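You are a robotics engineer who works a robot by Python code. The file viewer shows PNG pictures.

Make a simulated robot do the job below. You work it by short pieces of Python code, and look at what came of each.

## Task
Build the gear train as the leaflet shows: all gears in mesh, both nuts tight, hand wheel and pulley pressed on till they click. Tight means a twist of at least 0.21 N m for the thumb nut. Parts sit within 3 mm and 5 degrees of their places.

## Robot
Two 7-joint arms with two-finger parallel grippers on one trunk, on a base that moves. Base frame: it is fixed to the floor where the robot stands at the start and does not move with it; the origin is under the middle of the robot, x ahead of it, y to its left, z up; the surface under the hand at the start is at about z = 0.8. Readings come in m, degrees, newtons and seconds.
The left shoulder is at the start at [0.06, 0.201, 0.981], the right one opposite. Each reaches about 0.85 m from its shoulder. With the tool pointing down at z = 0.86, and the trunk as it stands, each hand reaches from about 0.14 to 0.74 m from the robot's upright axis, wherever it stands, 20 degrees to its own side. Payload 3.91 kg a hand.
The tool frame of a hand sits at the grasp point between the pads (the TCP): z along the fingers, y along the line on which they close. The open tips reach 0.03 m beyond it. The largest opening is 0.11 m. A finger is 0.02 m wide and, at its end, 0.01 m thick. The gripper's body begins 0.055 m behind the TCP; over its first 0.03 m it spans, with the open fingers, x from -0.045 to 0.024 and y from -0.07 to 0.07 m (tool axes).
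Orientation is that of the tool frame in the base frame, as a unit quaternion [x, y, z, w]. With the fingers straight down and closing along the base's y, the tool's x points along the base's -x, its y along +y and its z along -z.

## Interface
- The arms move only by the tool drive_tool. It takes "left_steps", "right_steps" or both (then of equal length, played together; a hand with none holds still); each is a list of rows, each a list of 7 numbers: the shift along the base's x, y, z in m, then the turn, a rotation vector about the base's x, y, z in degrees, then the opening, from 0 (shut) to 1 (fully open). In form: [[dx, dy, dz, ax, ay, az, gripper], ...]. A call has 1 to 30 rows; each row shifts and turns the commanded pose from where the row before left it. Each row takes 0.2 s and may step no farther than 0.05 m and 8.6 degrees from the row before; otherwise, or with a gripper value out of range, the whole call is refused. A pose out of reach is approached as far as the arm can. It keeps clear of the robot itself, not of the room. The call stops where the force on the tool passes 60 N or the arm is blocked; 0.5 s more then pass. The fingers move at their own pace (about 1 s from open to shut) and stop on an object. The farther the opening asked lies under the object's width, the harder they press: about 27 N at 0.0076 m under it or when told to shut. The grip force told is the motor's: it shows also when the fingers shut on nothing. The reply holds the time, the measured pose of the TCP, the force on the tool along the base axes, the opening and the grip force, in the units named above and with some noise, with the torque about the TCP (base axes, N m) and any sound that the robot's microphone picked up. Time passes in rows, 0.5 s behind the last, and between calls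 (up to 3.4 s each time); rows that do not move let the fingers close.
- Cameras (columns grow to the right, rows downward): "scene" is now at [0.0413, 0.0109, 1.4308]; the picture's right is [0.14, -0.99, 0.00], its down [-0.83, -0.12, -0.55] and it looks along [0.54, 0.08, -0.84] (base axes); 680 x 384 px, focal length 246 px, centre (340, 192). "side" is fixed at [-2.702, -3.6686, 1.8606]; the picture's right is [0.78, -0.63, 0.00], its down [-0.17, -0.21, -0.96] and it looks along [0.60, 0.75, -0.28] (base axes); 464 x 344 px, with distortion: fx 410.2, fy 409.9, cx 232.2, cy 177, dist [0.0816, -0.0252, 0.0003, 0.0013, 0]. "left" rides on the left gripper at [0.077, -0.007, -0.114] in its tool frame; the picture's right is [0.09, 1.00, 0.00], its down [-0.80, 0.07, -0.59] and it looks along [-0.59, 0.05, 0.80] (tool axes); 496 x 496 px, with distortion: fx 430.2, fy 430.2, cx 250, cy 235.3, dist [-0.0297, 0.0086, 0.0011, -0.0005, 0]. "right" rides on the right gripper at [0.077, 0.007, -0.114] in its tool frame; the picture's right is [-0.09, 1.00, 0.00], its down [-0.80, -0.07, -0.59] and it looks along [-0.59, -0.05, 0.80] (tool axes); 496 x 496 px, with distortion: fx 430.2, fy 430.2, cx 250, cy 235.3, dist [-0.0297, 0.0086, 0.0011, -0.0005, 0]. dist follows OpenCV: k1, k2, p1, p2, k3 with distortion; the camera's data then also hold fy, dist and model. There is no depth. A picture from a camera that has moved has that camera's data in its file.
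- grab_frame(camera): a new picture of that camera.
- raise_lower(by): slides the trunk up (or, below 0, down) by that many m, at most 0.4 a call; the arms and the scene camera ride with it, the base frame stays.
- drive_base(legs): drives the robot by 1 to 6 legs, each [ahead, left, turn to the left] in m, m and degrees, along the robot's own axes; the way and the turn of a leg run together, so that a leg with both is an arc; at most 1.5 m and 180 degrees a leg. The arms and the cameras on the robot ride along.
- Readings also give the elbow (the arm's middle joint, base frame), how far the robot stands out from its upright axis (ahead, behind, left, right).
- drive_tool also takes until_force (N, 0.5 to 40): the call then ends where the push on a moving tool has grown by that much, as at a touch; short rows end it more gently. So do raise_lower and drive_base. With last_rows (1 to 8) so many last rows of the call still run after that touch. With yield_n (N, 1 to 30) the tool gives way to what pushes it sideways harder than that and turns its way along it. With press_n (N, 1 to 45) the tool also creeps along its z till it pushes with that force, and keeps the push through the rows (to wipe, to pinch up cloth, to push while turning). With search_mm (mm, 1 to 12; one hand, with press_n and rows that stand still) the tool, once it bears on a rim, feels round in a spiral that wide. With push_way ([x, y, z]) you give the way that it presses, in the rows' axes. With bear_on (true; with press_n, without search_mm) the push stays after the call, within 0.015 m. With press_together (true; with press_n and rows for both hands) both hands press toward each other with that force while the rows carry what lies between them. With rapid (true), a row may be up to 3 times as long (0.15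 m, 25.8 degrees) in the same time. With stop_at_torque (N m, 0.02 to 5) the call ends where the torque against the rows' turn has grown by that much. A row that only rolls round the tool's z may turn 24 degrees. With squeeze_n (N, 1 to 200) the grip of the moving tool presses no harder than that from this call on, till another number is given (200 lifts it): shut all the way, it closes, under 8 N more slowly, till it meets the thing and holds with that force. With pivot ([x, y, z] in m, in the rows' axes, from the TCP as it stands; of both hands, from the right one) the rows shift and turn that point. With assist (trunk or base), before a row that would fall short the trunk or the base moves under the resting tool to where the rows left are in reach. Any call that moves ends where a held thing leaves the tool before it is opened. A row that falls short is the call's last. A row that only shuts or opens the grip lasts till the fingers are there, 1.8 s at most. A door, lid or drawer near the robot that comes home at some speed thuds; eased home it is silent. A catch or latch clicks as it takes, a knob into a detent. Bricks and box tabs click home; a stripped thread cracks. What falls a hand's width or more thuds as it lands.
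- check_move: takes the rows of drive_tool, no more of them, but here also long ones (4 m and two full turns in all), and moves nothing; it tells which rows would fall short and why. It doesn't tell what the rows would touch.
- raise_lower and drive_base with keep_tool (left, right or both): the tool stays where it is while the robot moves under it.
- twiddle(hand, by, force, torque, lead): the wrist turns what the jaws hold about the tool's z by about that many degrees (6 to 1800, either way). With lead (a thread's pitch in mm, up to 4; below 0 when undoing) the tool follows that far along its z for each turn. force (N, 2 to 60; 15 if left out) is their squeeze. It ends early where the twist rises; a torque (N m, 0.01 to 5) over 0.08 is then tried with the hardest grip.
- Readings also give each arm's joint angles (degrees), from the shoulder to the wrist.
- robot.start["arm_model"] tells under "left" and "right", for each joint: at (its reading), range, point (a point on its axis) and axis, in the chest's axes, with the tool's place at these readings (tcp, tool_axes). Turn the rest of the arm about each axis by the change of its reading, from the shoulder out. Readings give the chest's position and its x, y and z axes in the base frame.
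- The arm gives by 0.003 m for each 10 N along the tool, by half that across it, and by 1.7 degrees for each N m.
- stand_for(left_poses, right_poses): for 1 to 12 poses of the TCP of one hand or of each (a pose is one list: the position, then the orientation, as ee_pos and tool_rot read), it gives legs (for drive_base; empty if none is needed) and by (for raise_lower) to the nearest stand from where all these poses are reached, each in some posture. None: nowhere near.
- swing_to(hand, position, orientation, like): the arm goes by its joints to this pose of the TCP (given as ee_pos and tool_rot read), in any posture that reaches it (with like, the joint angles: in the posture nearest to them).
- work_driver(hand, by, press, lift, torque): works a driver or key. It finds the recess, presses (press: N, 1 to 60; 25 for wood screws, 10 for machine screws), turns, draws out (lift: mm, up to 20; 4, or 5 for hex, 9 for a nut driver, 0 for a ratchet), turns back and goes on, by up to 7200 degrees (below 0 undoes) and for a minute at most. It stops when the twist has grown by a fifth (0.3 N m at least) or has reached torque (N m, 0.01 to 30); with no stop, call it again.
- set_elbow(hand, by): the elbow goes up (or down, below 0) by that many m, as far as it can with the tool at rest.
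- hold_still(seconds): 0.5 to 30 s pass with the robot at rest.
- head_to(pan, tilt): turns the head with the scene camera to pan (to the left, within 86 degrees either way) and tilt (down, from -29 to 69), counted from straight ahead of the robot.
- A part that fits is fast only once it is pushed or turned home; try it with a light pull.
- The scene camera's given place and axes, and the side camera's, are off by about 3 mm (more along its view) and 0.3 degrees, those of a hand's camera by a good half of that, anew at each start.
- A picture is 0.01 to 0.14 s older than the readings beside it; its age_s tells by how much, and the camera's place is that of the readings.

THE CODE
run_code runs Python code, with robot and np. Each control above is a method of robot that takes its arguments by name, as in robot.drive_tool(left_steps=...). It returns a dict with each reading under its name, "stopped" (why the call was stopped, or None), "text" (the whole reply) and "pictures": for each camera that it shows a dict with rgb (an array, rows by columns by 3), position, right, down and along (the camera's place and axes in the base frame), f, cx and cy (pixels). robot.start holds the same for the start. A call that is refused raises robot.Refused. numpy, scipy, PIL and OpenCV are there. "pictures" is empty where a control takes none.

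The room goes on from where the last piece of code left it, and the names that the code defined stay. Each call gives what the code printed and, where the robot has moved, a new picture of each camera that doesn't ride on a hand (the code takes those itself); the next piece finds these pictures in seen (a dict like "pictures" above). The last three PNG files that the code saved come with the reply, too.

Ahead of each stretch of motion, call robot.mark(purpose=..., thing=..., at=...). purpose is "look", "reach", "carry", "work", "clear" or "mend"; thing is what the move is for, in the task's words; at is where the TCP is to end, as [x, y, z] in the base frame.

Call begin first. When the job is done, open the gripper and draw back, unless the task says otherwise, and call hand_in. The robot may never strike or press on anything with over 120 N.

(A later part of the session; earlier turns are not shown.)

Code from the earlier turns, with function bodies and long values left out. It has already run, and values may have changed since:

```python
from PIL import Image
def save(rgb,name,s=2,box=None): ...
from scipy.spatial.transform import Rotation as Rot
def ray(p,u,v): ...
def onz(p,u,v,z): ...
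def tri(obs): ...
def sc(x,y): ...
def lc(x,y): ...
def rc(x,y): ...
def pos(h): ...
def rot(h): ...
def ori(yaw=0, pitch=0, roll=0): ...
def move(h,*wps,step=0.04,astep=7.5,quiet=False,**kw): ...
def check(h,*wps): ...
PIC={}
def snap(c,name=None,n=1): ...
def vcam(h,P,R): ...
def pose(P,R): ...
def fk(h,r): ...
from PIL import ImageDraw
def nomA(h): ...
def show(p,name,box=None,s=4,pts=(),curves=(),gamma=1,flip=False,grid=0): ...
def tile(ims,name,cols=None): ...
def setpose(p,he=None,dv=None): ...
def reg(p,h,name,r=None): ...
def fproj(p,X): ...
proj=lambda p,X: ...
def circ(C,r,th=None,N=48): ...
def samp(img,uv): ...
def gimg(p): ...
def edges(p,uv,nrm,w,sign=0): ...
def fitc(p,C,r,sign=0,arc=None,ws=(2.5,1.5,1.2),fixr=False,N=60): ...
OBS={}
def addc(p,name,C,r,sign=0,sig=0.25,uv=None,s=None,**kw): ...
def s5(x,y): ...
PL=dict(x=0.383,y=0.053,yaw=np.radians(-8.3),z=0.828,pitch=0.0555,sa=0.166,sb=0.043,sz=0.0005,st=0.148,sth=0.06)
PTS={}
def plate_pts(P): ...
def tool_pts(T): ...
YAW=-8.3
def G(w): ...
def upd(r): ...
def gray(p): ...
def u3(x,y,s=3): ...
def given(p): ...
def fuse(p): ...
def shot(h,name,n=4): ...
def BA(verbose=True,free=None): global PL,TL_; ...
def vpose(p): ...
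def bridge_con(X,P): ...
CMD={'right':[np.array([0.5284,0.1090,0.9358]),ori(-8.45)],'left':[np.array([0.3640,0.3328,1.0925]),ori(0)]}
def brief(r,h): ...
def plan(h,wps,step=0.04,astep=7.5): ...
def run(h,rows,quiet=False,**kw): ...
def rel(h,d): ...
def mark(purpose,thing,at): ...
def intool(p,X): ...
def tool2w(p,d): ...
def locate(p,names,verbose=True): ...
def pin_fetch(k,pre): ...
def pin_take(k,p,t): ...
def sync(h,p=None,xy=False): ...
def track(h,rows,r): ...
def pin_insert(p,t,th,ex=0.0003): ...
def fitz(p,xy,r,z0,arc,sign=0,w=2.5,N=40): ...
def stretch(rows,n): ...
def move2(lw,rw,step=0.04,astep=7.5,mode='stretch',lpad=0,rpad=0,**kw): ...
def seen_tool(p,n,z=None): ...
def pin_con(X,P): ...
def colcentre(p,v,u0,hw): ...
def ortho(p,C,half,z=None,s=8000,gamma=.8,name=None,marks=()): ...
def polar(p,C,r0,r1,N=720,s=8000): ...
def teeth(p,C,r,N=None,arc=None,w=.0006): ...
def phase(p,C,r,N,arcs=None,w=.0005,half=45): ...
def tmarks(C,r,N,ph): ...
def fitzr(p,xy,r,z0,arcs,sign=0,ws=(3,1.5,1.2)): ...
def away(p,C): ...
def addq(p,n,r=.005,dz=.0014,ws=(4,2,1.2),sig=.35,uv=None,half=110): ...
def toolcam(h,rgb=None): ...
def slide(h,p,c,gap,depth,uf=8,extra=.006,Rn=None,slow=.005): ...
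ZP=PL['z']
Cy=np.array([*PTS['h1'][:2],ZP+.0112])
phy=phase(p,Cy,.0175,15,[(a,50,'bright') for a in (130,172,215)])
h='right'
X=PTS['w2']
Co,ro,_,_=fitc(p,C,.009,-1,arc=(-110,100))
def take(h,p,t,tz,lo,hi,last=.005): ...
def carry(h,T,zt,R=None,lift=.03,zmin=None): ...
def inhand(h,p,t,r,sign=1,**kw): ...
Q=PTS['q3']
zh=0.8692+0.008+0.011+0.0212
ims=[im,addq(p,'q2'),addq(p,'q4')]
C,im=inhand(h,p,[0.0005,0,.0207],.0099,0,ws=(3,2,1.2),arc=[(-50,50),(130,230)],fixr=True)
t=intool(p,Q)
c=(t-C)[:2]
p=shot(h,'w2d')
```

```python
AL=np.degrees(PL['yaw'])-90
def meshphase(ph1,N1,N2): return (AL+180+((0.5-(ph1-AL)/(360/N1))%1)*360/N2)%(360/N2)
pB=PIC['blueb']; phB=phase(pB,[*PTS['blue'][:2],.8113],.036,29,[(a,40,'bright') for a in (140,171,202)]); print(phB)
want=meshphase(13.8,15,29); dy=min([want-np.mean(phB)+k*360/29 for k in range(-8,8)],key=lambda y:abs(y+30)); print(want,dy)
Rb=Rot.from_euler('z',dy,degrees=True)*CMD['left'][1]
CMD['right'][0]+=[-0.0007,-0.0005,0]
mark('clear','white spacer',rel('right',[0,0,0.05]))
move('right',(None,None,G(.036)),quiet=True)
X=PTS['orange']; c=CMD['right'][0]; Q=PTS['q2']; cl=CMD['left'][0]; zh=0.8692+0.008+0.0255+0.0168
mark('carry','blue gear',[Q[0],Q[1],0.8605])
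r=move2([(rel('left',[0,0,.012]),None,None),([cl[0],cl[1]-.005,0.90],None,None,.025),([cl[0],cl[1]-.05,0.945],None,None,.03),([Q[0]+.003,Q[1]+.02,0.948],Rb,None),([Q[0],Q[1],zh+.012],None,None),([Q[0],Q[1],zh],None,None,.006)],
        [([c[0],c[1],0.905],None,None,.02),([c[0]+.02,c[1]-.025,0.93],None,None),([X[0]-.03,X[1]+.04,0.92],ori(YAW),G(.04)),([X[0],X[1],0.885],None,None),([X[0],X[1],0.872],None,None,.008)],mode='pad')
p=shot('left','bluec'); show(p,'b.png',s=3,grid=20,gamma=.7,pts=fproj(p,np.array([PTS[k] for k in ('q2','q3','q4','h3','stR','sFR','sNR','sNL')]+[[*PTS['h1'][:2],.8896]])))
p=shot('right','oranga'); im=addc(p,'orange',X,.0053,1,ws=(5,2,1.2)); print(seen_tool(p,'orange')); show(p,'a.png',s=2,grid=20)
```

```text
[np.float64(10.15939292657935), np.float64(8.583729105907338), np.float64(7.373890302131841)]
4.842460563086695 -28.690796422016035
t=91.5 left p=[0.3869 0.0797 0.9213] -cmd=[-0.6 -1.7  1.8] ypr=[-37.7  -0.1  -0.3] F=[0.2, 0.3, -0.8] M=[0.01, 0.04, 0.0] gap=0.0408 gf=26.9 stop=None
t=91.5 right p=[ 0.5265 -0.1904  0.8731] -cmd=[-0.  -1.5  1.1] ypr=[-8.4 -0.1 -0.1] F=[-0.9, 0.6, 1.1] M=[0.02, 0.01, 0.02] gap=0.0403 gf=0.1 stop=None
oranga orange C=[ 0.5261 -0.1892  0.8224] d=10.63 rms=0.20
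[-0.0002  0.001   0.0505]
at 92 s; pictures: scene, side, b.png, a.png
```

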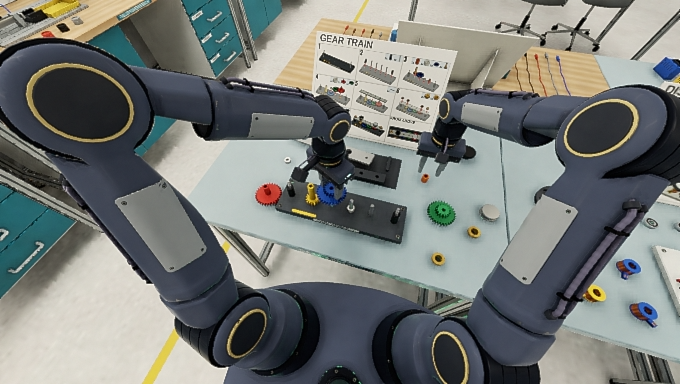

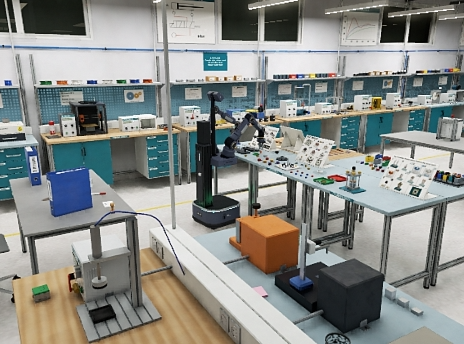

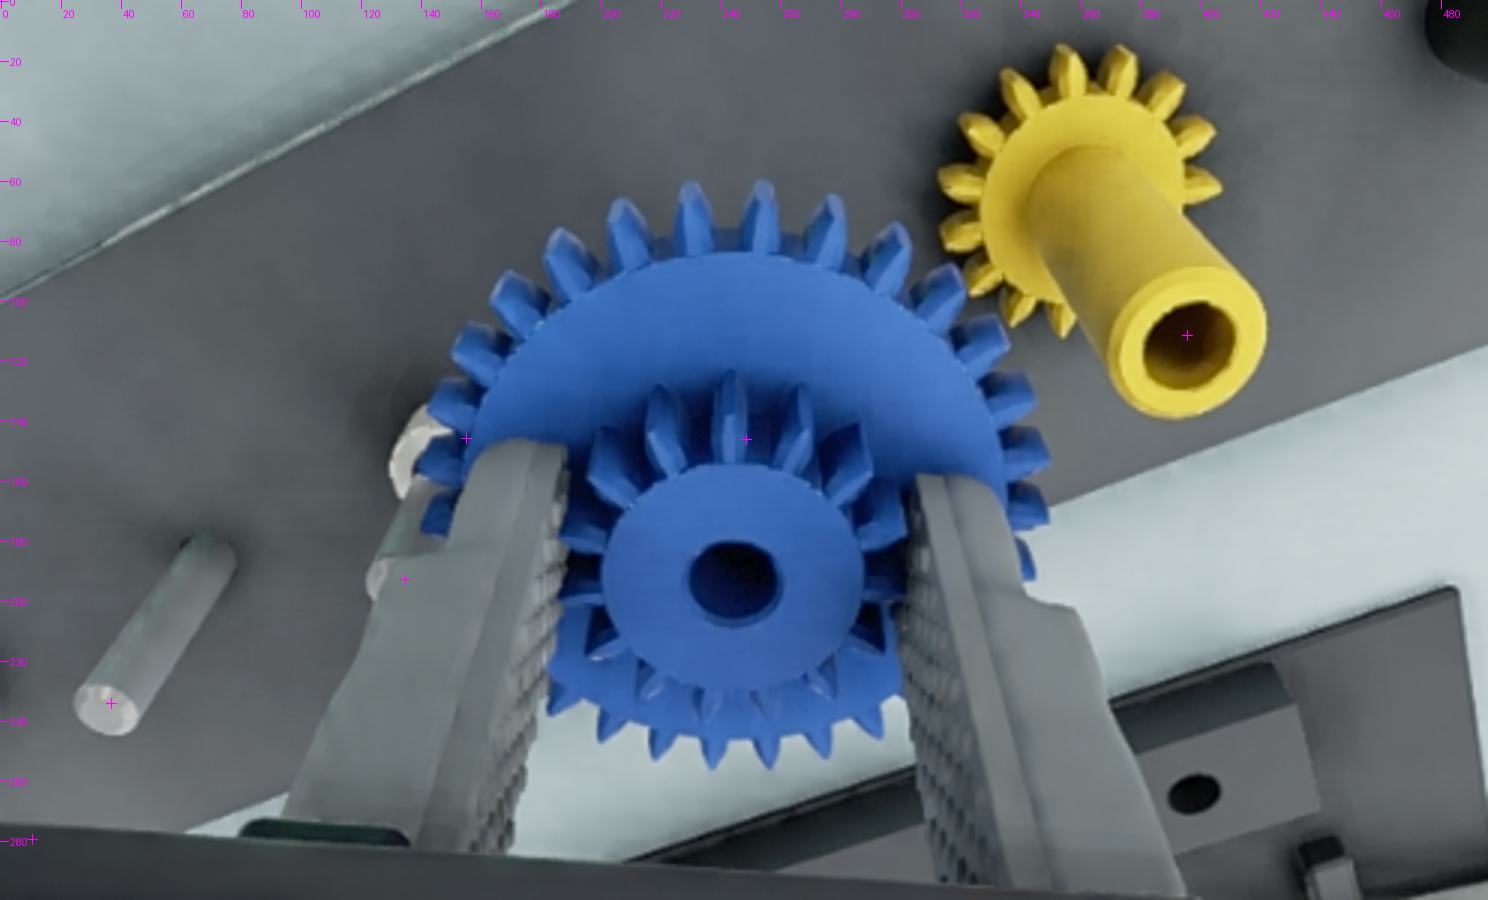

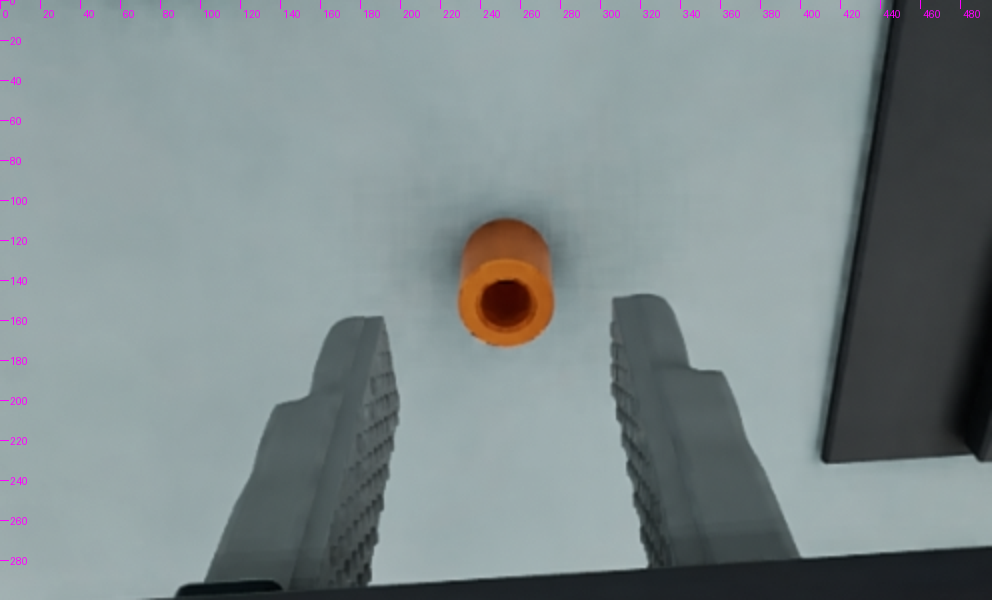

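```python
p=PIC['bluec']; PTS['yhub']=np.array([*PTS['h1'][:2],ZP+.0112]); PTS['ytop']=np.array([*PTS['q1'][:2],ZP+.0704])
a=away(p,PTS['yhub'])
ims=[addq(p,'q4',ws=(4,2,1.2),uv=u3(106,709)),addc(p,'yhub',PTS['yhub'],.0156,0,arc=(a+55,a+305),N=150,ws=(4,2,1.2),uv=u3(1082,199)),addc(p,'ytop',PTS['ytop'],.0055,1,uv=u3(1189,345),ws=(3,2,1.2),sig=.8)]
locate(p,['q4','yhub','ytop'])
C1,im=inhand('left',p,[0,0,.0165],.0155,0,N=150); ims.append(im)
C2,im=inhand('left',p,[0,0,.0305],.0342,0,N=200,arc=[(-55,55),(155,205)]); ims.append(im); tile(ims,'a.png')
t=intool(p,PTS['q2']); print('q2',t,'h2',intool(p,PTS['h2']))
phy=phase(p,PTS['yhub'],.0175,15,[(a+180+k,50,'bright') for k in (-40,0,40)]); print('yellow',phy,'want',meshphase(np.mean(phy),15,29))
P,R=vpose(p); Cb=P+R.apply(C2); a=away(p,Cb); print('blue',phase(p,Cb,.036,29,[(a+180+k,40,'bright') for k in (-30,0,30)]))
```

```text
bluec q4 C=[ 0.3719 -0.0329  0.8679] d=10.33 rms=0.12
bluec yhub C=[0.3966 0.1365 0.8304] d=31.47 rms=0.17
bluec ytop C=[0.3972 0.1368 0.8896] d=10.66 rms=0.14
loc bluec dv [-0.   0.7 -2.3] [ 0.04 -0.01 -0.01] res [[0.1, -0.2], [0.0, 0.0], [-0.5, -0.1]] true-cmd [ 0.2 -0.7  0.1]
in hand [-0.0004 -0.0002  0.0165] 30.97 0.22
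in hand [-0.0004 -0.      0.0305] 68.42 0.23
q2 [0.0006 0.0007 0.0506] h2 [0.0007 0.0011 0.1004]
yellow [np.float64(16.24086950955622), np.float64(14.814211883333211), np.float64(14.047890435853322)] want 4.204017144337945
blue [np.float64(7.103287625333189), np.float64(5.410160034247137), np.float64(4.112144942140604)]
at 92 s; pictures: a.png
```

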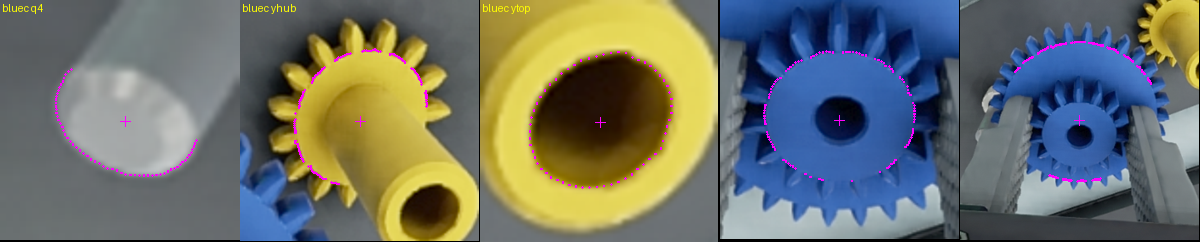

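```python
r=slide('left',p,(0.001,0.0008),0.0083,0.050,Rn=Rot.from_euler('z',-1.1,degrees=True)*CMD['left'][1],slow=.013)
p=shot('left','blued'); show(p,'a.png',s=3,grid=20,gamma=.7)
```

```text
t=95.3 left p=[0.3866 0.0814 0.8705] -cmd=[-0.6 -1.2 -0. ] ypr=[-38.9   0.1  -0. ] F=[0.0, 0.2, -0.9] M=[-0.01, 0.01, 0.02] gap=0.0409 gf=27.1 stop=stopped in row 16 (left hand): the force on the tool changed by as much as was asked; the commanded pose now lies on the row's line, as far along as the tool got
   > stopped in row 16 (left hand): the force on the tool changed by as much as was asked; the commanded pose now lies on the row's line, as far along as the tool got
travel 0.049 expected 0.0583
at 95 s; pictures: scene, side, a.png
```

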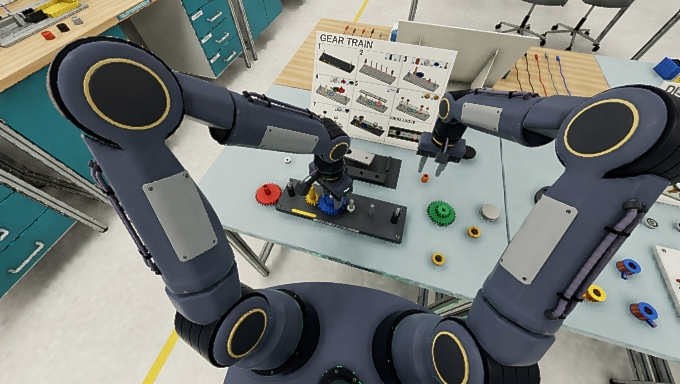

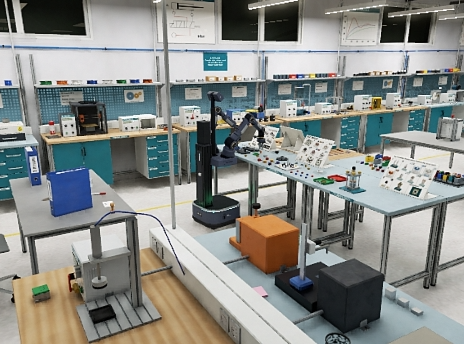

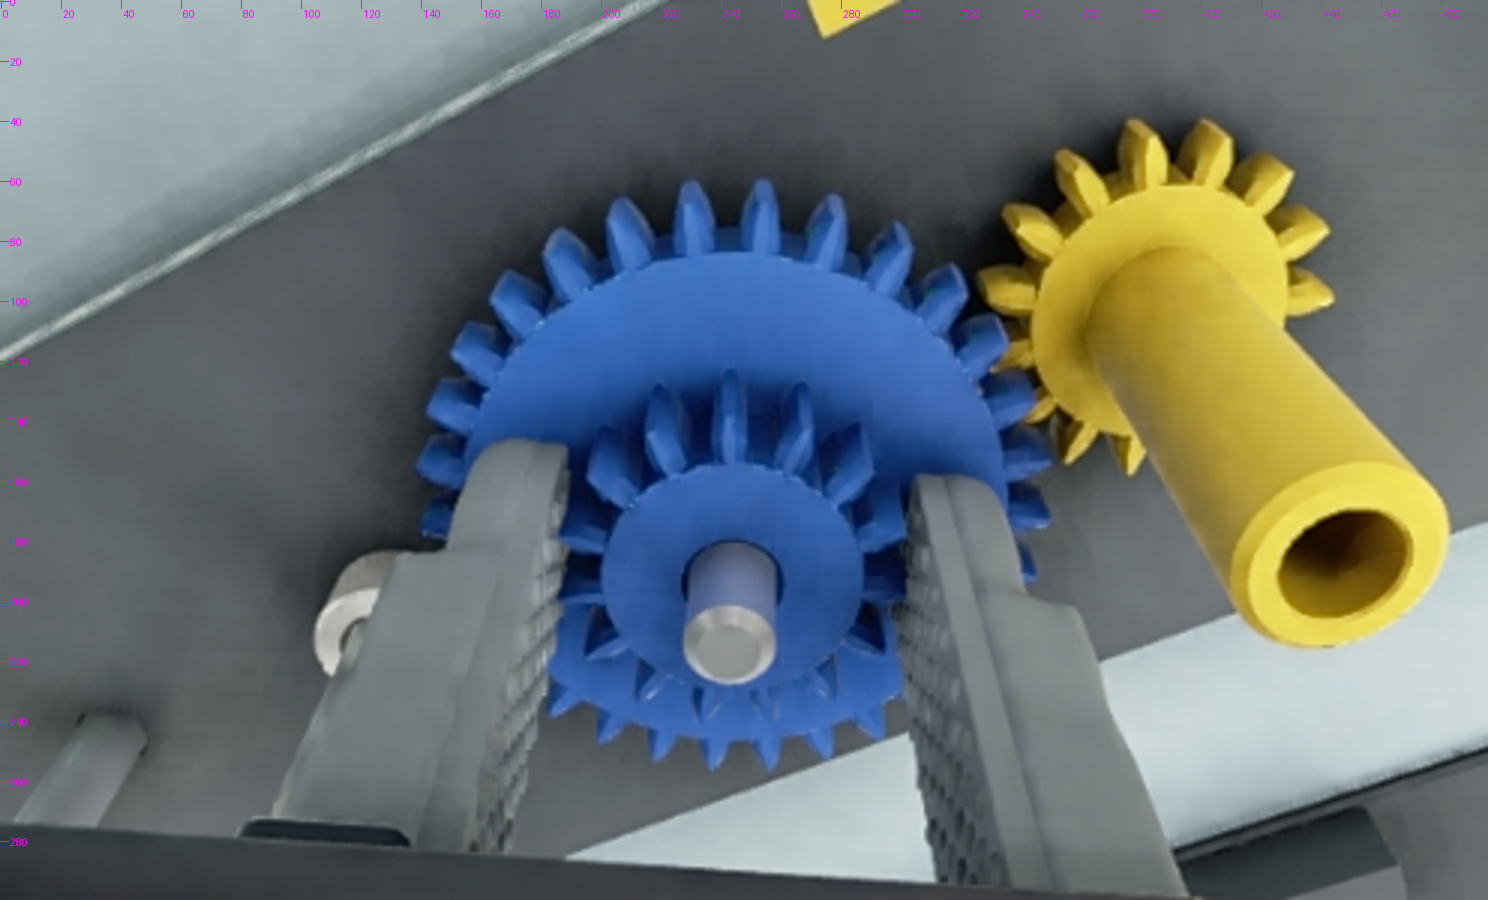

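```python
a=away(p,PTS['yhub'])
ims=[addc(p,'yhub',PTS['yhub'],.0156,0,arc=(a+55,a+305),N=150,ws=(5,2,1.2)),addc(p,'ytop',PTS['ytop'],.0055,1,ws=(5,2,1.2),sig=.8)]
locate(p,['yhub','ytop'])
P,R=vpose(p); Cb=P+R.apply(C2); print(Cb,PTS['h2'])
phy=phase(p,PTS['yhub'],.0175,15,[(a+180+k,50,'bright') for k in (-40,0,40)]); a=away(p,Cb); phb=phase(p,Cb,.036,29,[(a+180+k,40,'bright') for k in (-30,0,30)]); print(phy,phb)
M=(PTS['h1']*2+PTS['h2'])/3
my=tmarks(PTS['yhub'],.0195,15,np.mean(phy)); mb=tmarks(Cb,.0385,29,np.mean(phb))
tile([ortho(p,M,.04,PTS['yhub'][2],10000,marks=my),ortho(p,M,.04,Cb[2],10000,marks=mb)],'a.png')
im=Image.new('RGB',(800,800),'white'); d=ImageDraw.Draw(im); T=lambda q:(400-(q[1]-M[1])*10000,400-(q[0]-M[0])*10000)
for C,r0,r1,N,ph,col in ((PTS['yhub'],.0156,.021,15,np.mean(phy),'orange'),(Cb,.0342,.04,29,np.mean(phb),'blue')):
    for u,v in zip(tmarks(C,r0,N,ph),tmarks(C,r1,N,ph)): d.line([T(u),T(v)],fill=col,width=22)
im.save('b.png')
```

```text
blued yhub C=[0.3965 0.1367 0.8304] d=31.27 rms=0.22
blued ytop C=[0.3975 0.1369 0.8896] d=10.70 rms=0.11
loc blued dv [-0.2  0.5 -1.1] [ 0.   -0.03  0.  ] res [[0.1, 0.1], [-1.0, -1.4]] true-cmd [-0.5 -1.3 -0.3]
[0.3869 0.081  0.8397] [0.3875 0.0815 0.8192]
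[np.float64(15.306134806602227), np.float64(13.598111345269096), np.float64(12.481478266894863)] [np.float64(5.891553565479828), np.float64(4.212705522221149), np.float64(2.7450585748768725)]
at 95 s; pictures: a.png, b.png
```

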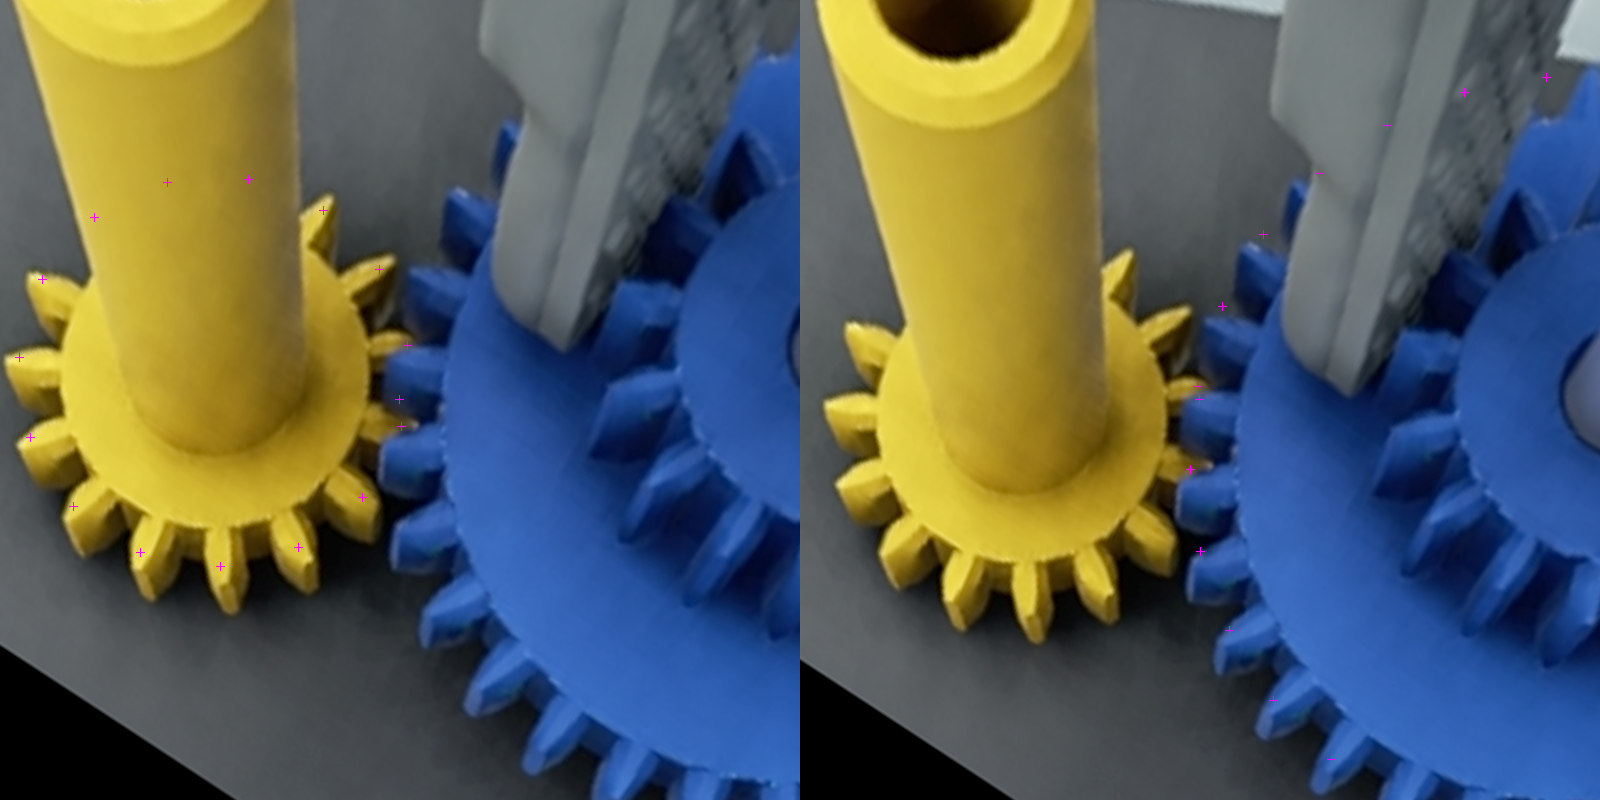

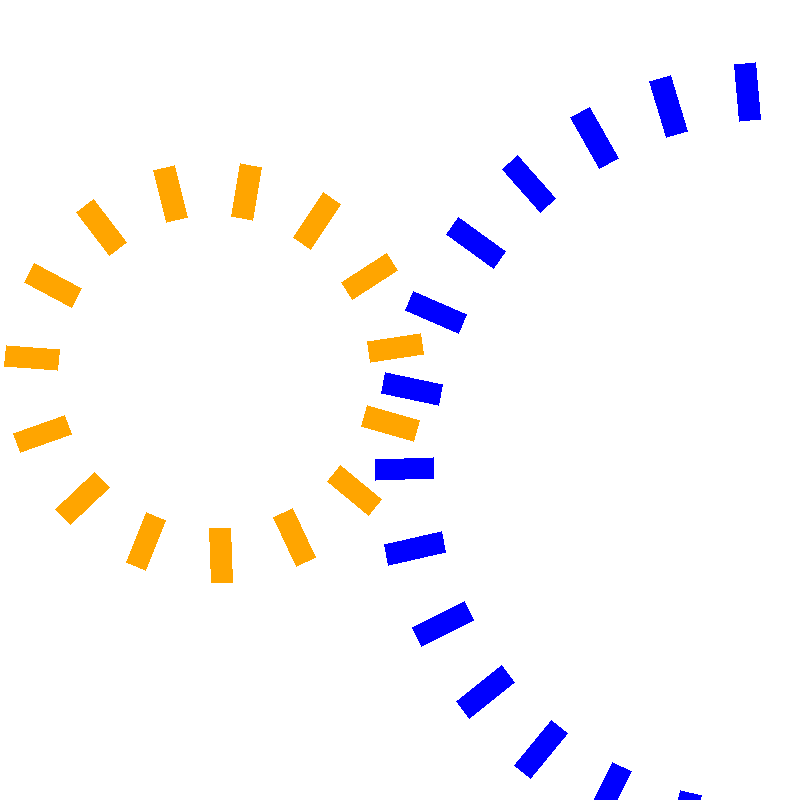

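```python
phb=phase(p,Cb,.036,30,[(a+180+k,40,'bright') for k in (-30,0,30)]); print(phb,'want',meshphase(14.3,15,30))
mark('work','blue gear',[*PTS['h2'][:2],0.8605])
h='left'; z0=CMD[h][0][2]
r=move(h,(rel(h,[0,0,-.0005]),Rot.from_euler('z',-2.0,degrees=True)*CMD[h][1],None),(rel(h,[0,0,-.015]),None,None,.0025),until_force=8); print(z0-CMD[h][0][2])
p=shot('left','bluee'); show(p,'a.png',s=3,grid=20,gamma=.7)
```

```text
[np.float64(9.525166766400432), np.float64(8.90388139233356), np.float64(8.493889863487274)] want 7.148796238506165
t=97.3 left p=[0.3864 0.082  0.8626] -cmd=[-0.8 -0.6  0.1] ypr=[-40.6   0.2  -0.1] F=[0.7, -0.8, -0.2] M=[0.0, -0.03, 0.01] gap=0.0408 gf=26.7 stop=stopped in row 7 (left hand): the force on the tool changed by as much as was asked; the commanded pose now lies on the row's line, as far along as the tool got
   > stopped in row 7 (left hand): the force on the tool changed by as much as was asked; the commanded pose now lies on the row's line, as far along as the tool got
0.007991666666666841
at 97 s; pictures: scene, side, a.png
```

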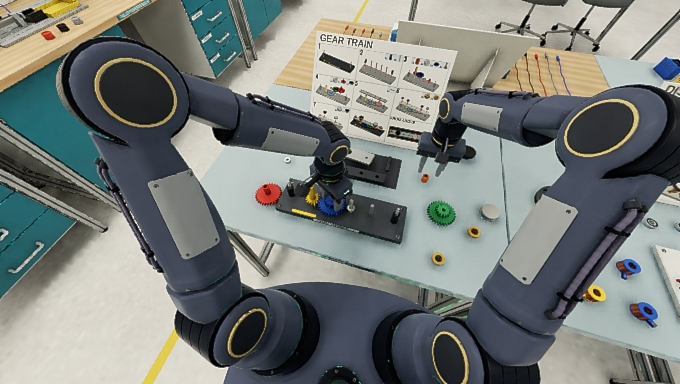

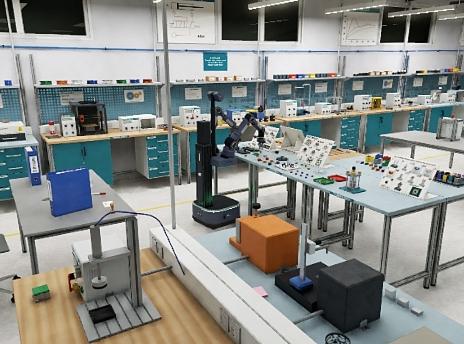

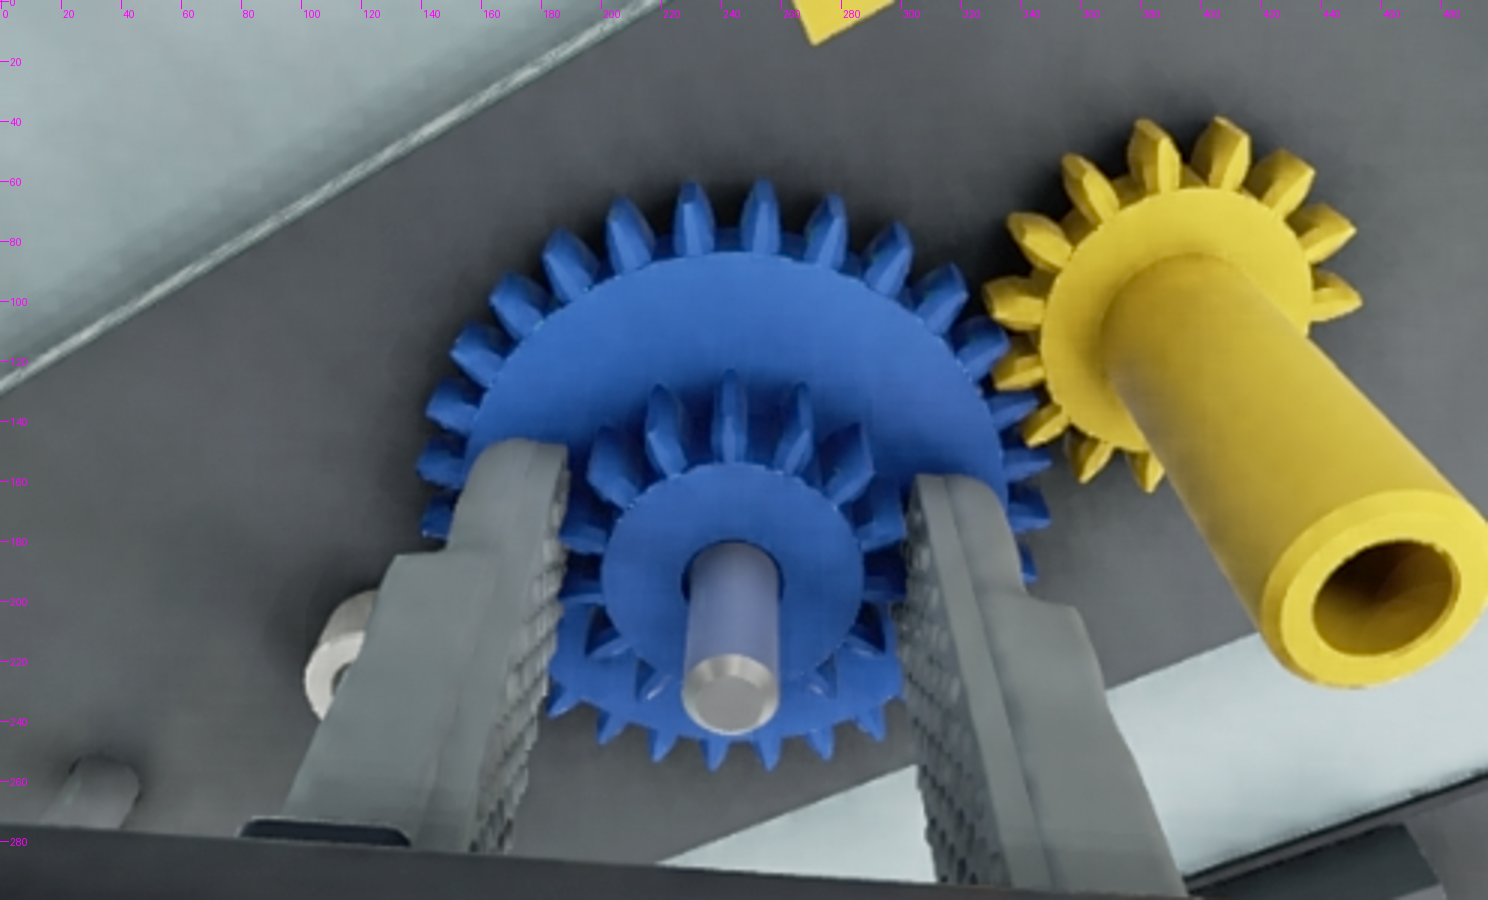

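```python
a=away(p,PTS['yhub'])
ims=[addc(p,'yhub',PTS['yhub'],.0156,0,arc=(a+55,a+305),N=150,ws=(5,2,1.2)),addc(p,'ytop',PTS['ytop'],.0055,1,ws=(5,2,1.2),sig=.8),addq(p,'q2',ws=(5,2,1.2),half=80)]
locate(p,['yhub','ytop','q2']); tile(ims,'a.png')
P,R=vpose(p); Cb=P+R.apply(C2); print('TCP',P,'blue big top',Cb,'grasp TCP',vpose(PIC['blueb'])[0],PIC['blueb']['cmd'],CMD['left'][0])
phy=phase(p,PTS['yhub'],.0175,15,[(a+180+k,50,'bright') for k in (-40,0,40)]); a=away(p,Cb); phb=phase(p,Cb,.036,30,[(a+180+k,40,'bright') for k in (-30,0,30)]); print(phy,phb,meshphase(np.mean(phy),15,30))
Cs=P+R.apply(C1); phs=phase(p,Cs,.0175,15,[(a+180+k,50,'bright') for k in (-30,0,30)]); print('blue small',phs)
ortho(p,M,.04,PTS['yhub'][2],10000,name='b.png',marks=tmarks(PTS['yhub'],.0195,15,np.mean(phy))+tmarks(Cb,.0385,30,np.mean(phb)))
```

```text
bluee yhub C=[0.3963 0.1379 0.8304] d=31.45 rms=0.22
bluee ytop C=[0.3974 0.1382 0.8896] d=10.76 rms=0.13
bluee q2 C=[0.3878 0.0807 0.8676] d=10.02 rms=0.13
loc bluee dv [ 0.9 -0.6 -2.5] [-0.04  0.02  0.04] res [[-0.1, -0.1], [-1.2, -0.5], [0.6, 0.3]] true-cmd [ 0.6 -1.4 -2.2]
TCP [0.3877 0.0812 0.8603] blue big top [0.3879 0.0809 0.8298] grasp TCP [0.3823 0.413  0.8421] [0.3817 0.4125 0.8408] [0.3872 0.0826 0.8625]
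[np.float64(15.184498341478397), np.float64(13.685114818889469), np.float64(12.959222987450243)] [np.float64(7.947478761860643), np.float64(7.327317720689632), np.float64(6.870855556933554)] 7.327323547203136
blue small [np.float64(2.3050703352228084), np.float64(0.6495243391966092), np.float64(23.519487922092345)]
at 97 s; pictures: a.png, b.png
```

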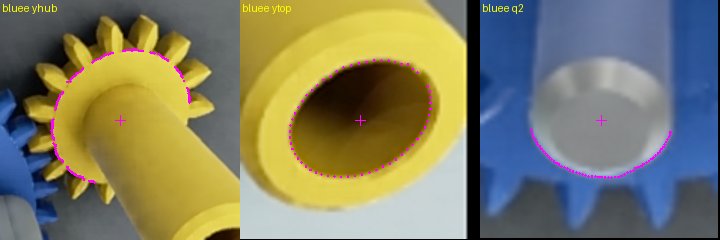

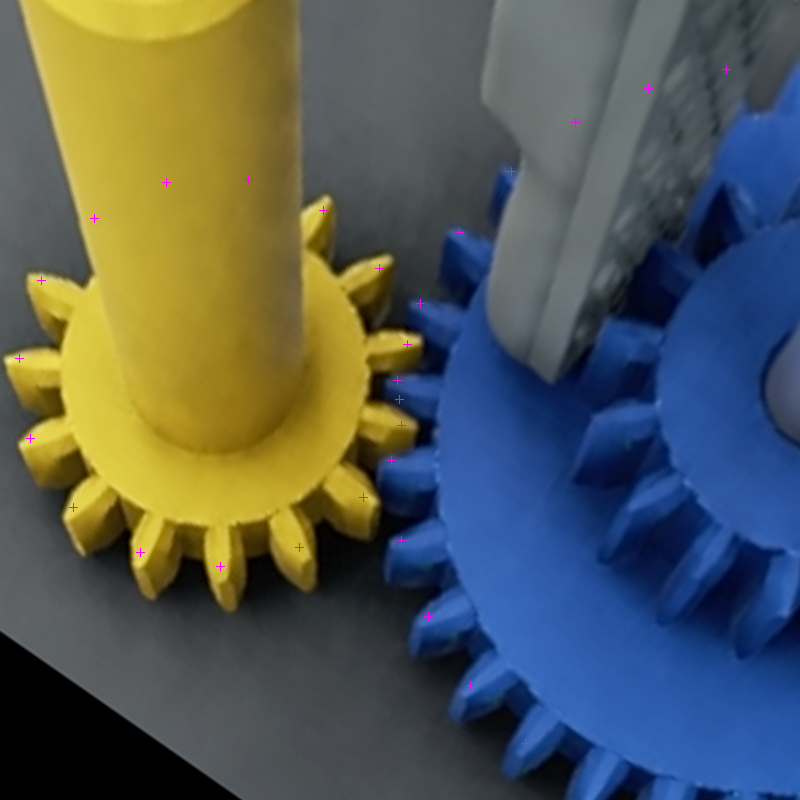

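```python
CMD['left'][0]+=[0.0003,-0.0011,-0.0010]
mark('clear','blue gear',rel('left',[0,0,0.05]))
move('left',(None,None,G(.052)),quiet=True)
po=PIC['oranga']; Co,ro,_,_=fitc(po,onz(po,*OBS[('oranga','orange')][:2],.8224),.0099,0,arc=(-110,100)); print(Co,ro,fitz(po,Co[:2],ro,.8,(130,215),0))
d=tool2w(po,intool(po,Co)-[0,0,0.0116]); X=PTS['w1']; c=CMD['left'][0]
mark('reach','orange spacer and white spacer',rel('right',d))
r=move2([([c[0],c[1],0.905],None,None,.02),([c[0]+.025,c[1]+.005,0.935],None,None),([X[0]-.03,X[1]-.04,0.93],ori(YAW),G(.038)),([X[0],X[1],0.875],None,None),([X[0],X[1],0.86],None,None,.008)],
        [(rel('right',[d[0],d[1],-.012]),None,None),(rel('right',d+[0,0,.005]),None,None,.012),(rel('right',d),None,None)],mode='pad')
h='right'; r=move(h,(None,None,0)); assert .017<r[h+'_finger_gap']<.021
p=shot('left','w1a'); im=addc(p,'w1',X,.0099,-1,ws=(5,2,1.2),arc=(-110,100)); print(seen_tool(p,'w1')); show(p,'c.png',s=2)
Q=PTS['q4']; zh=0.8692+0.008+0.0228+0.0116
mark('carry','orange spacer',[Q[0],Q[1],0.8535])
move(h,*carry(h,[Q[0],Q[1],zh],0.935))
p=shot(h,'orangc'); C,im=inhand(h,p,[0,0,.0112],.0099,0,ws=(4,2,1.2),arc=[(-50,50),(130,230)],fixr=True)
ims=[im,addq(p,'q3'),addc(p,'sFR',PTS['sFR'],.0023,1,ws=(3,2,1.2)),addc(p,'sNR',PTS['sNR'],.0023,1,ws=(3,2,1.2))]; locate(p,['q3','sFR','sNR']); print(intool(p,Q)); tile(ims,'a.png')
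show(p,'b.png',s=3,grid=20,gamma=.7,pts=fproj(p,np.array([PTS[k] for k in ('q2','q3','q4','h4','stR')])))
```

```text
[ 0.5262 -0.1892  0.8224] 0.009936038804742022 0.7998508313121508
t=101.1 left p=[0.5394 0.2562 0.8611] -cmd=[-1.3  2.2  1.1] ypr=[-8.5  0.2 -0.2] F=[0.0, -0.4, -0.1] M=[0.01, -0.02, -0.02] gap=0.0379 gf=0.0 stop=None
t=101.1 right p=[ 0.5267 -0.1891  0.835 ] -cmd=[-0.2 -1.   1.8] ypr=[-8.4 -0.1 -0.1] F=[0.5, 0.3, 1.0] M=[-0.01, -0.01, 0.01] gap=0.0403 gf=0.1 stop=None
t=101.8 right p=[ 0.5266 -0.1891  0.8353] -cmd=[-0.3 -1.   2.1] ypr=[-8.4 -0.  -0.1] F=[0.04, 0.47, -0.06] M=[0.01, 0.02, 0.03] gap=0.019 gf=27.0 stop=None
w1a w1 C=[0.5409 0.2539 0.8102] d=20.23 rms=0.15
[-0.0014 -0.0021  0.0516]
t=104.8 right p=[ 0.371  -0.0308  0.9125] -cmd=[-0.  -1.   0.9] ypr=[-8.4 -0.  -0.2] F=[-1.2, 0.4, -1.3] M=[-0.01, -0.01, 0.04] gap=0.0188 gf=27.0 stop=None
in hand [ 0.0005 -0.0001  0.0112] 19.8 0.1
orangc q3 C=[0.379  0.0265 0.8678] d=10.29 rms=0.12
orangc sFR C=[ 0.401  -0.1186  0.8218] d=4.24 rms=0.07
orangc sNR C=[ 0.3158 -0.1058  0.8218] d=4.63 rms=0.07
loc orangc dv [ 0.2 -0.4 -0.1] [-0.01  0.    0.03] res [[-0.0, -0.0], [0.1, -0.1], [-0.1, 0.1]] true-cmd [-0.8 -1.   0.6]
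[-0.0006  0.0013  0.0429]
at 105 s; pictures: scene, side, c.png, a.png, b.png
```

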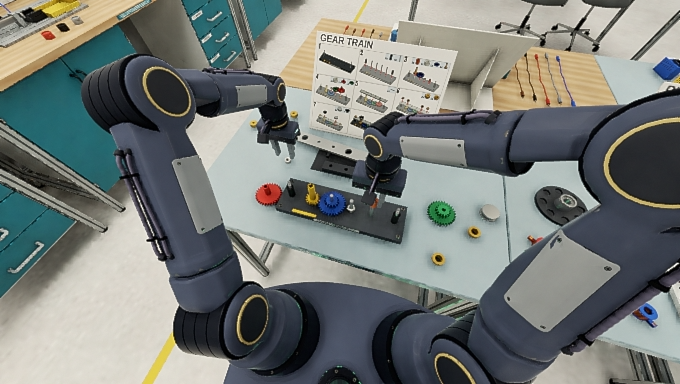

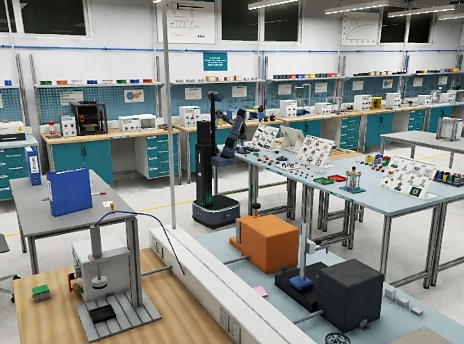

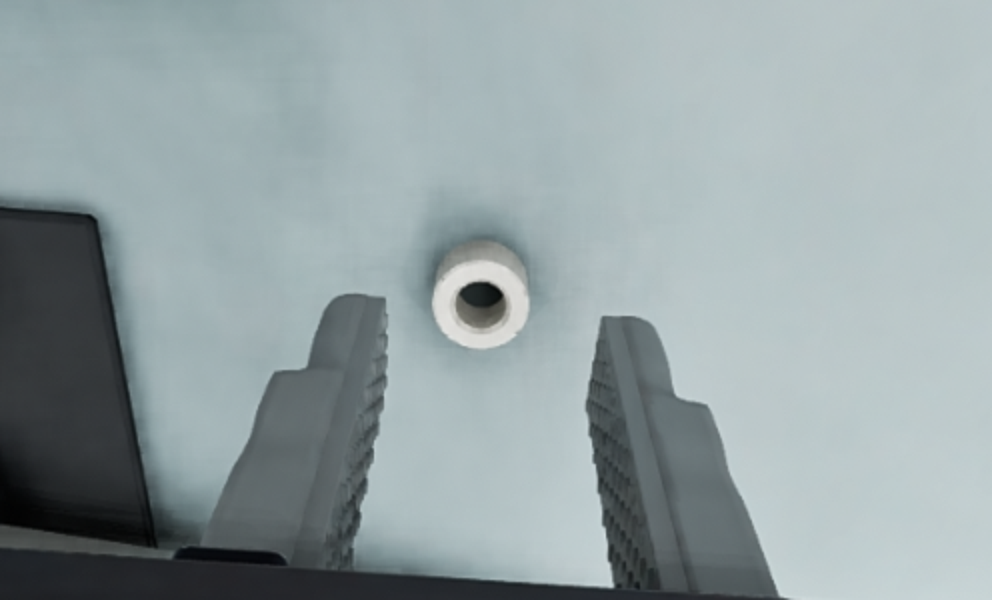

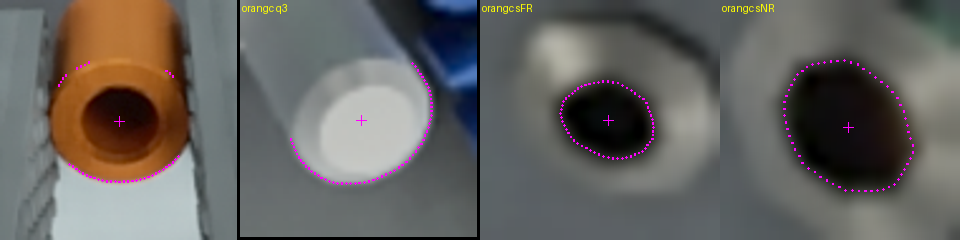

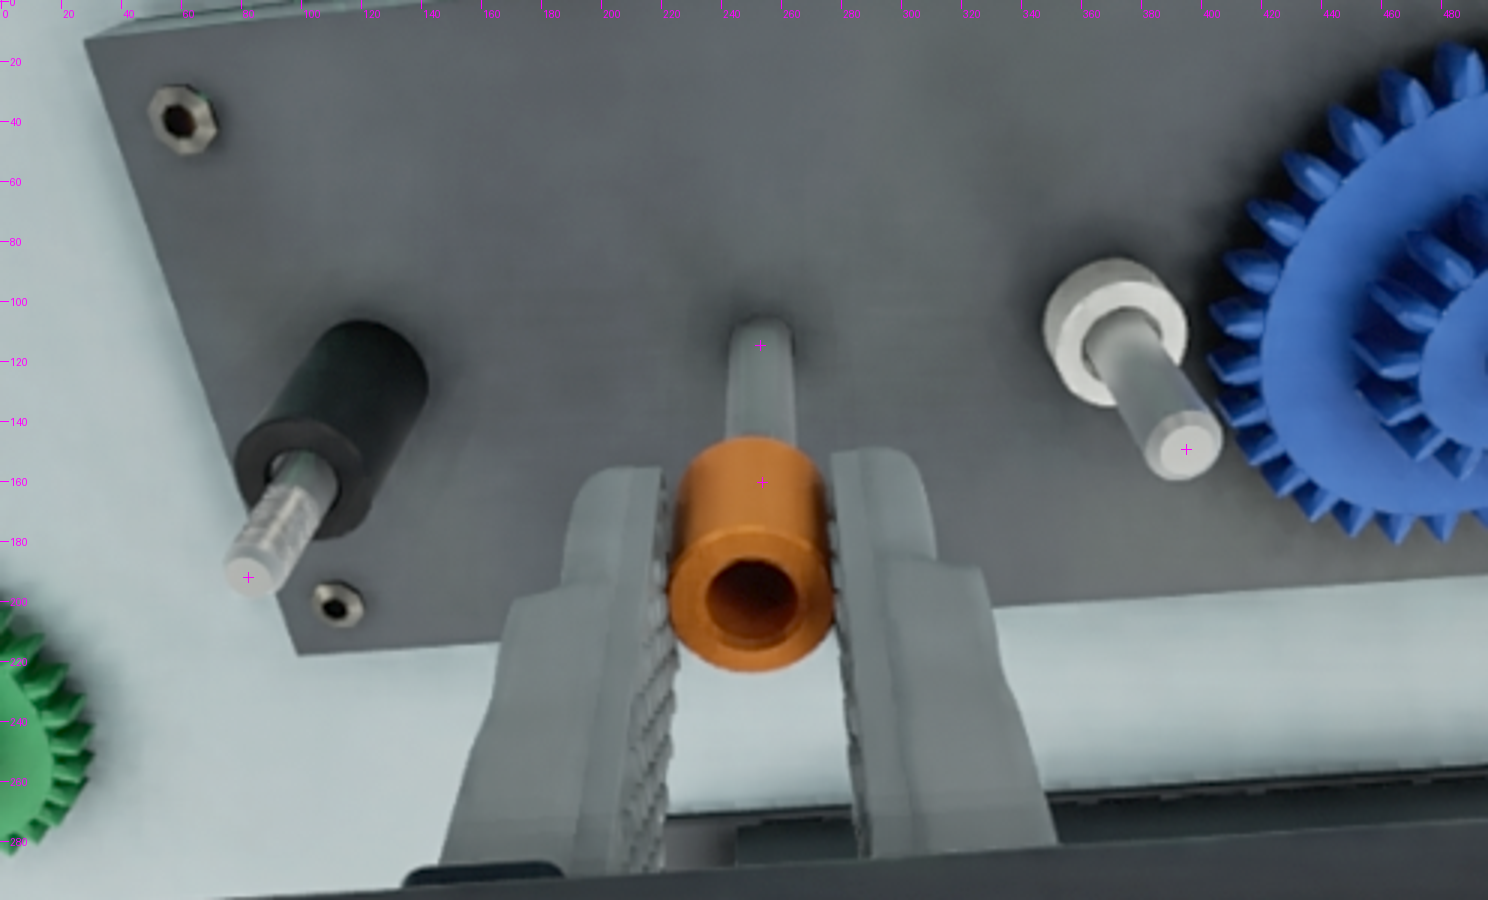

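```python
r=slide('right',p,(-0.0008,0.0014),0.0085,0.050)
assert abs(pos('right')[2]-0.8543)<.003
pg=PIC['sl2c']; a=away(pg,PTS['green']); phg=phase(pg,PTS['green'],.0175,15,[(a+180+k,50,'bright') for k in (-30,0,30)]); print(phg)
yg=min([phg[1]-90+12*k for k in range(-15,16)],key=lambda y:abs(y+8)); print(yg)
pw=PIC['w1a']; d=tool2w(pw,seen_tool(pw,'w1')-[0,0,0.0215])
mark('reach','white spacer',rel('left',d))
move2([(rel('left',[d[0],d[1],-.012]),None,None),(rel('left',d+[0,0,.005]),None,None,.018),(rel('left',d),None,None)],[(None,None,G(.038))],mode='pad')
r=move('left',(None,None,0)); assert .017<r['left_finger_gap']<.021
Q=PTS['q2']; zh=0.8692+0.008+0.011+0.0215; X=PTS['green']; c=CMD['right'][0]
mark('carry','white spacer',[Q[0],Q[1],0.877])
cl=CMD['left'][0]
r=move2([(rel('left',[0,0,.012]),None,None),([cl[0],cl[1],0.89],None,None,.03),([cl[0]-.02,cl[1]-.03,0.935],None,None),([Q[0]+.025,Q[1]+.012,0.94],None,None),([Q[0],Q[1],zh+.012],None,None),([Q[0],Q[1],zh],None,None,.006)],
        [([c[0],c[1],0.905],None,None,.02),([c[0]+.005,c[1]-.02,0.93],None,None),([X[0]-.008,X[1]+.04,0.925],ori(yg),G(.062)),([X[0],X[1],0.892],None,None),([X[0],X[1],0.878],None,None,.008)],mode='pad')
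h='left'; p=shot(h,'w1c'); C,im=inhand(h,p,[0,0,.0212],.0099,0,ws=(4,2,1.2),arc=[(-50,50),(130,230)],fixr=True)
ims=[im,addq(p,'q3'),addc(p,'ytop',PTS['ytop'],.0055,1,ws=(5,2,1.2),sig=.8),addc(p,'yhub',PTS['yhub'],.0156,0,arc=(away(p,PTS['yhub'])+55,away(p,PTS['yhub'])+305),N=150,ws=(4,2,1.2))]; locate(p,['q3','ytop','yhub']); print(intool(p,Q)); tile(ims,'a.png')
show(p,'b.png',s=3,grid=20,gamma=.7,pts=fproj(p,np.array([PTS[k] for k in ('q2','q3','q4','ytop')])))
pg=shot('right','greena'); show(pg,'c.png',s=3,grid=20)
```

```text
t=108.7 right p=[ 0.3711 -0.0287  0.8543] -cmd=[-0.9 -0.2  0.1] ypr=[-8.4 -0.  -0.2] F=[-0.2, -1.5, -0.3] M=[-0.03, -0.01, -0.01] gap=0.0188 gf=27.2 stop=stopped in row 17 (right hand): the force on the tool changed by as much as was asked; the commanded pose now lies on the row's line, as far along as the tool got
   > stopped in row 17 (right hand): the force on the tool changed by as much as was asked; the commanded pose now lies on the row's line, as far along as the tool got
travel 0.0574 expected 0.0585
[np.float64(13.246828102938105), np.float64(12.879503489931633), np.float64(12.478574365912387)]
-5.120496510068364
t=109.8 left p=[0.54   0.2544 0.8303] -cmd=[-1.6  2.8  0.4] ypr=[-8.5  0.2 -0.2] F=[0.3, 0.3, 0.2] M=[-0.02, 0.01, 0.01] gap=0.0379 gf=0.1 stop=None
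t=109.8 right p=[ 0.3715 -0.028   0.8545] -cmd=[-0.5  0.5  0.3] ypr=[-8.4 -0.  -0.5] F=[0.0, 0.1, 0.4] M=[-0.03, -0.03, 0.0] gap=0.0382 gf=0.1 stop=None
t=110.5 left p=[0.5409 0.2536 0.8325] -cmd=[-0.7  2.   2.6] ypr=[-8.5  0.2 -0.4] F=[-0.1, 0.12, -0.07] M=[-0.01, 0.0, -0.01] gap=0.019 gf=27.3 stop=None
t=113.4 left p=[0.3867 0.0841 0.912 ] -cmd=[-0.8  2.7  2.3] ypr=[-8.4  0.3 -0.3] F=[-0.6, 0.5, -0.8] M=[-0.01, 0.0, 0.0] gap=0.019 gf=26.9 stop=None
t=113.4 right p=[ 0.4124 -0.2309  0.8794] -cmd=[-0.  -0.1  1.4] ypr=[-5.3 -0.  -0.3] F=[0.6, -0.3, -0.3] M=[0.02, -0.01, 0.0] gap=0.0621 gf=0.1 stop=None
in hand [0.0002 0.0001 0.0212] 19.8 0.18
w1c q3 C=[0.3802 0.0263 0.8678] d=10.16 rms=0.11
w1c ytop C=[0.3973 0.1391 0.8896] d=10.56 rms=0.12
w1c yhub C=[0.3966 0.1386 0.8304] d=31.30 rms=0.18
loc w1c dv [-0.2 -1.  -1.7] [ 0.01 -0.02 -0.05] res [[0.1, -0.3], [-0.7, -0.5], [-0.0, 0.2]] true-cmd [-0.8  1.9  1.1]
[-0.0013 -0.0017  0.0418]
at 113 s; pictures: scene, side, a.png, b.png, c.png
```

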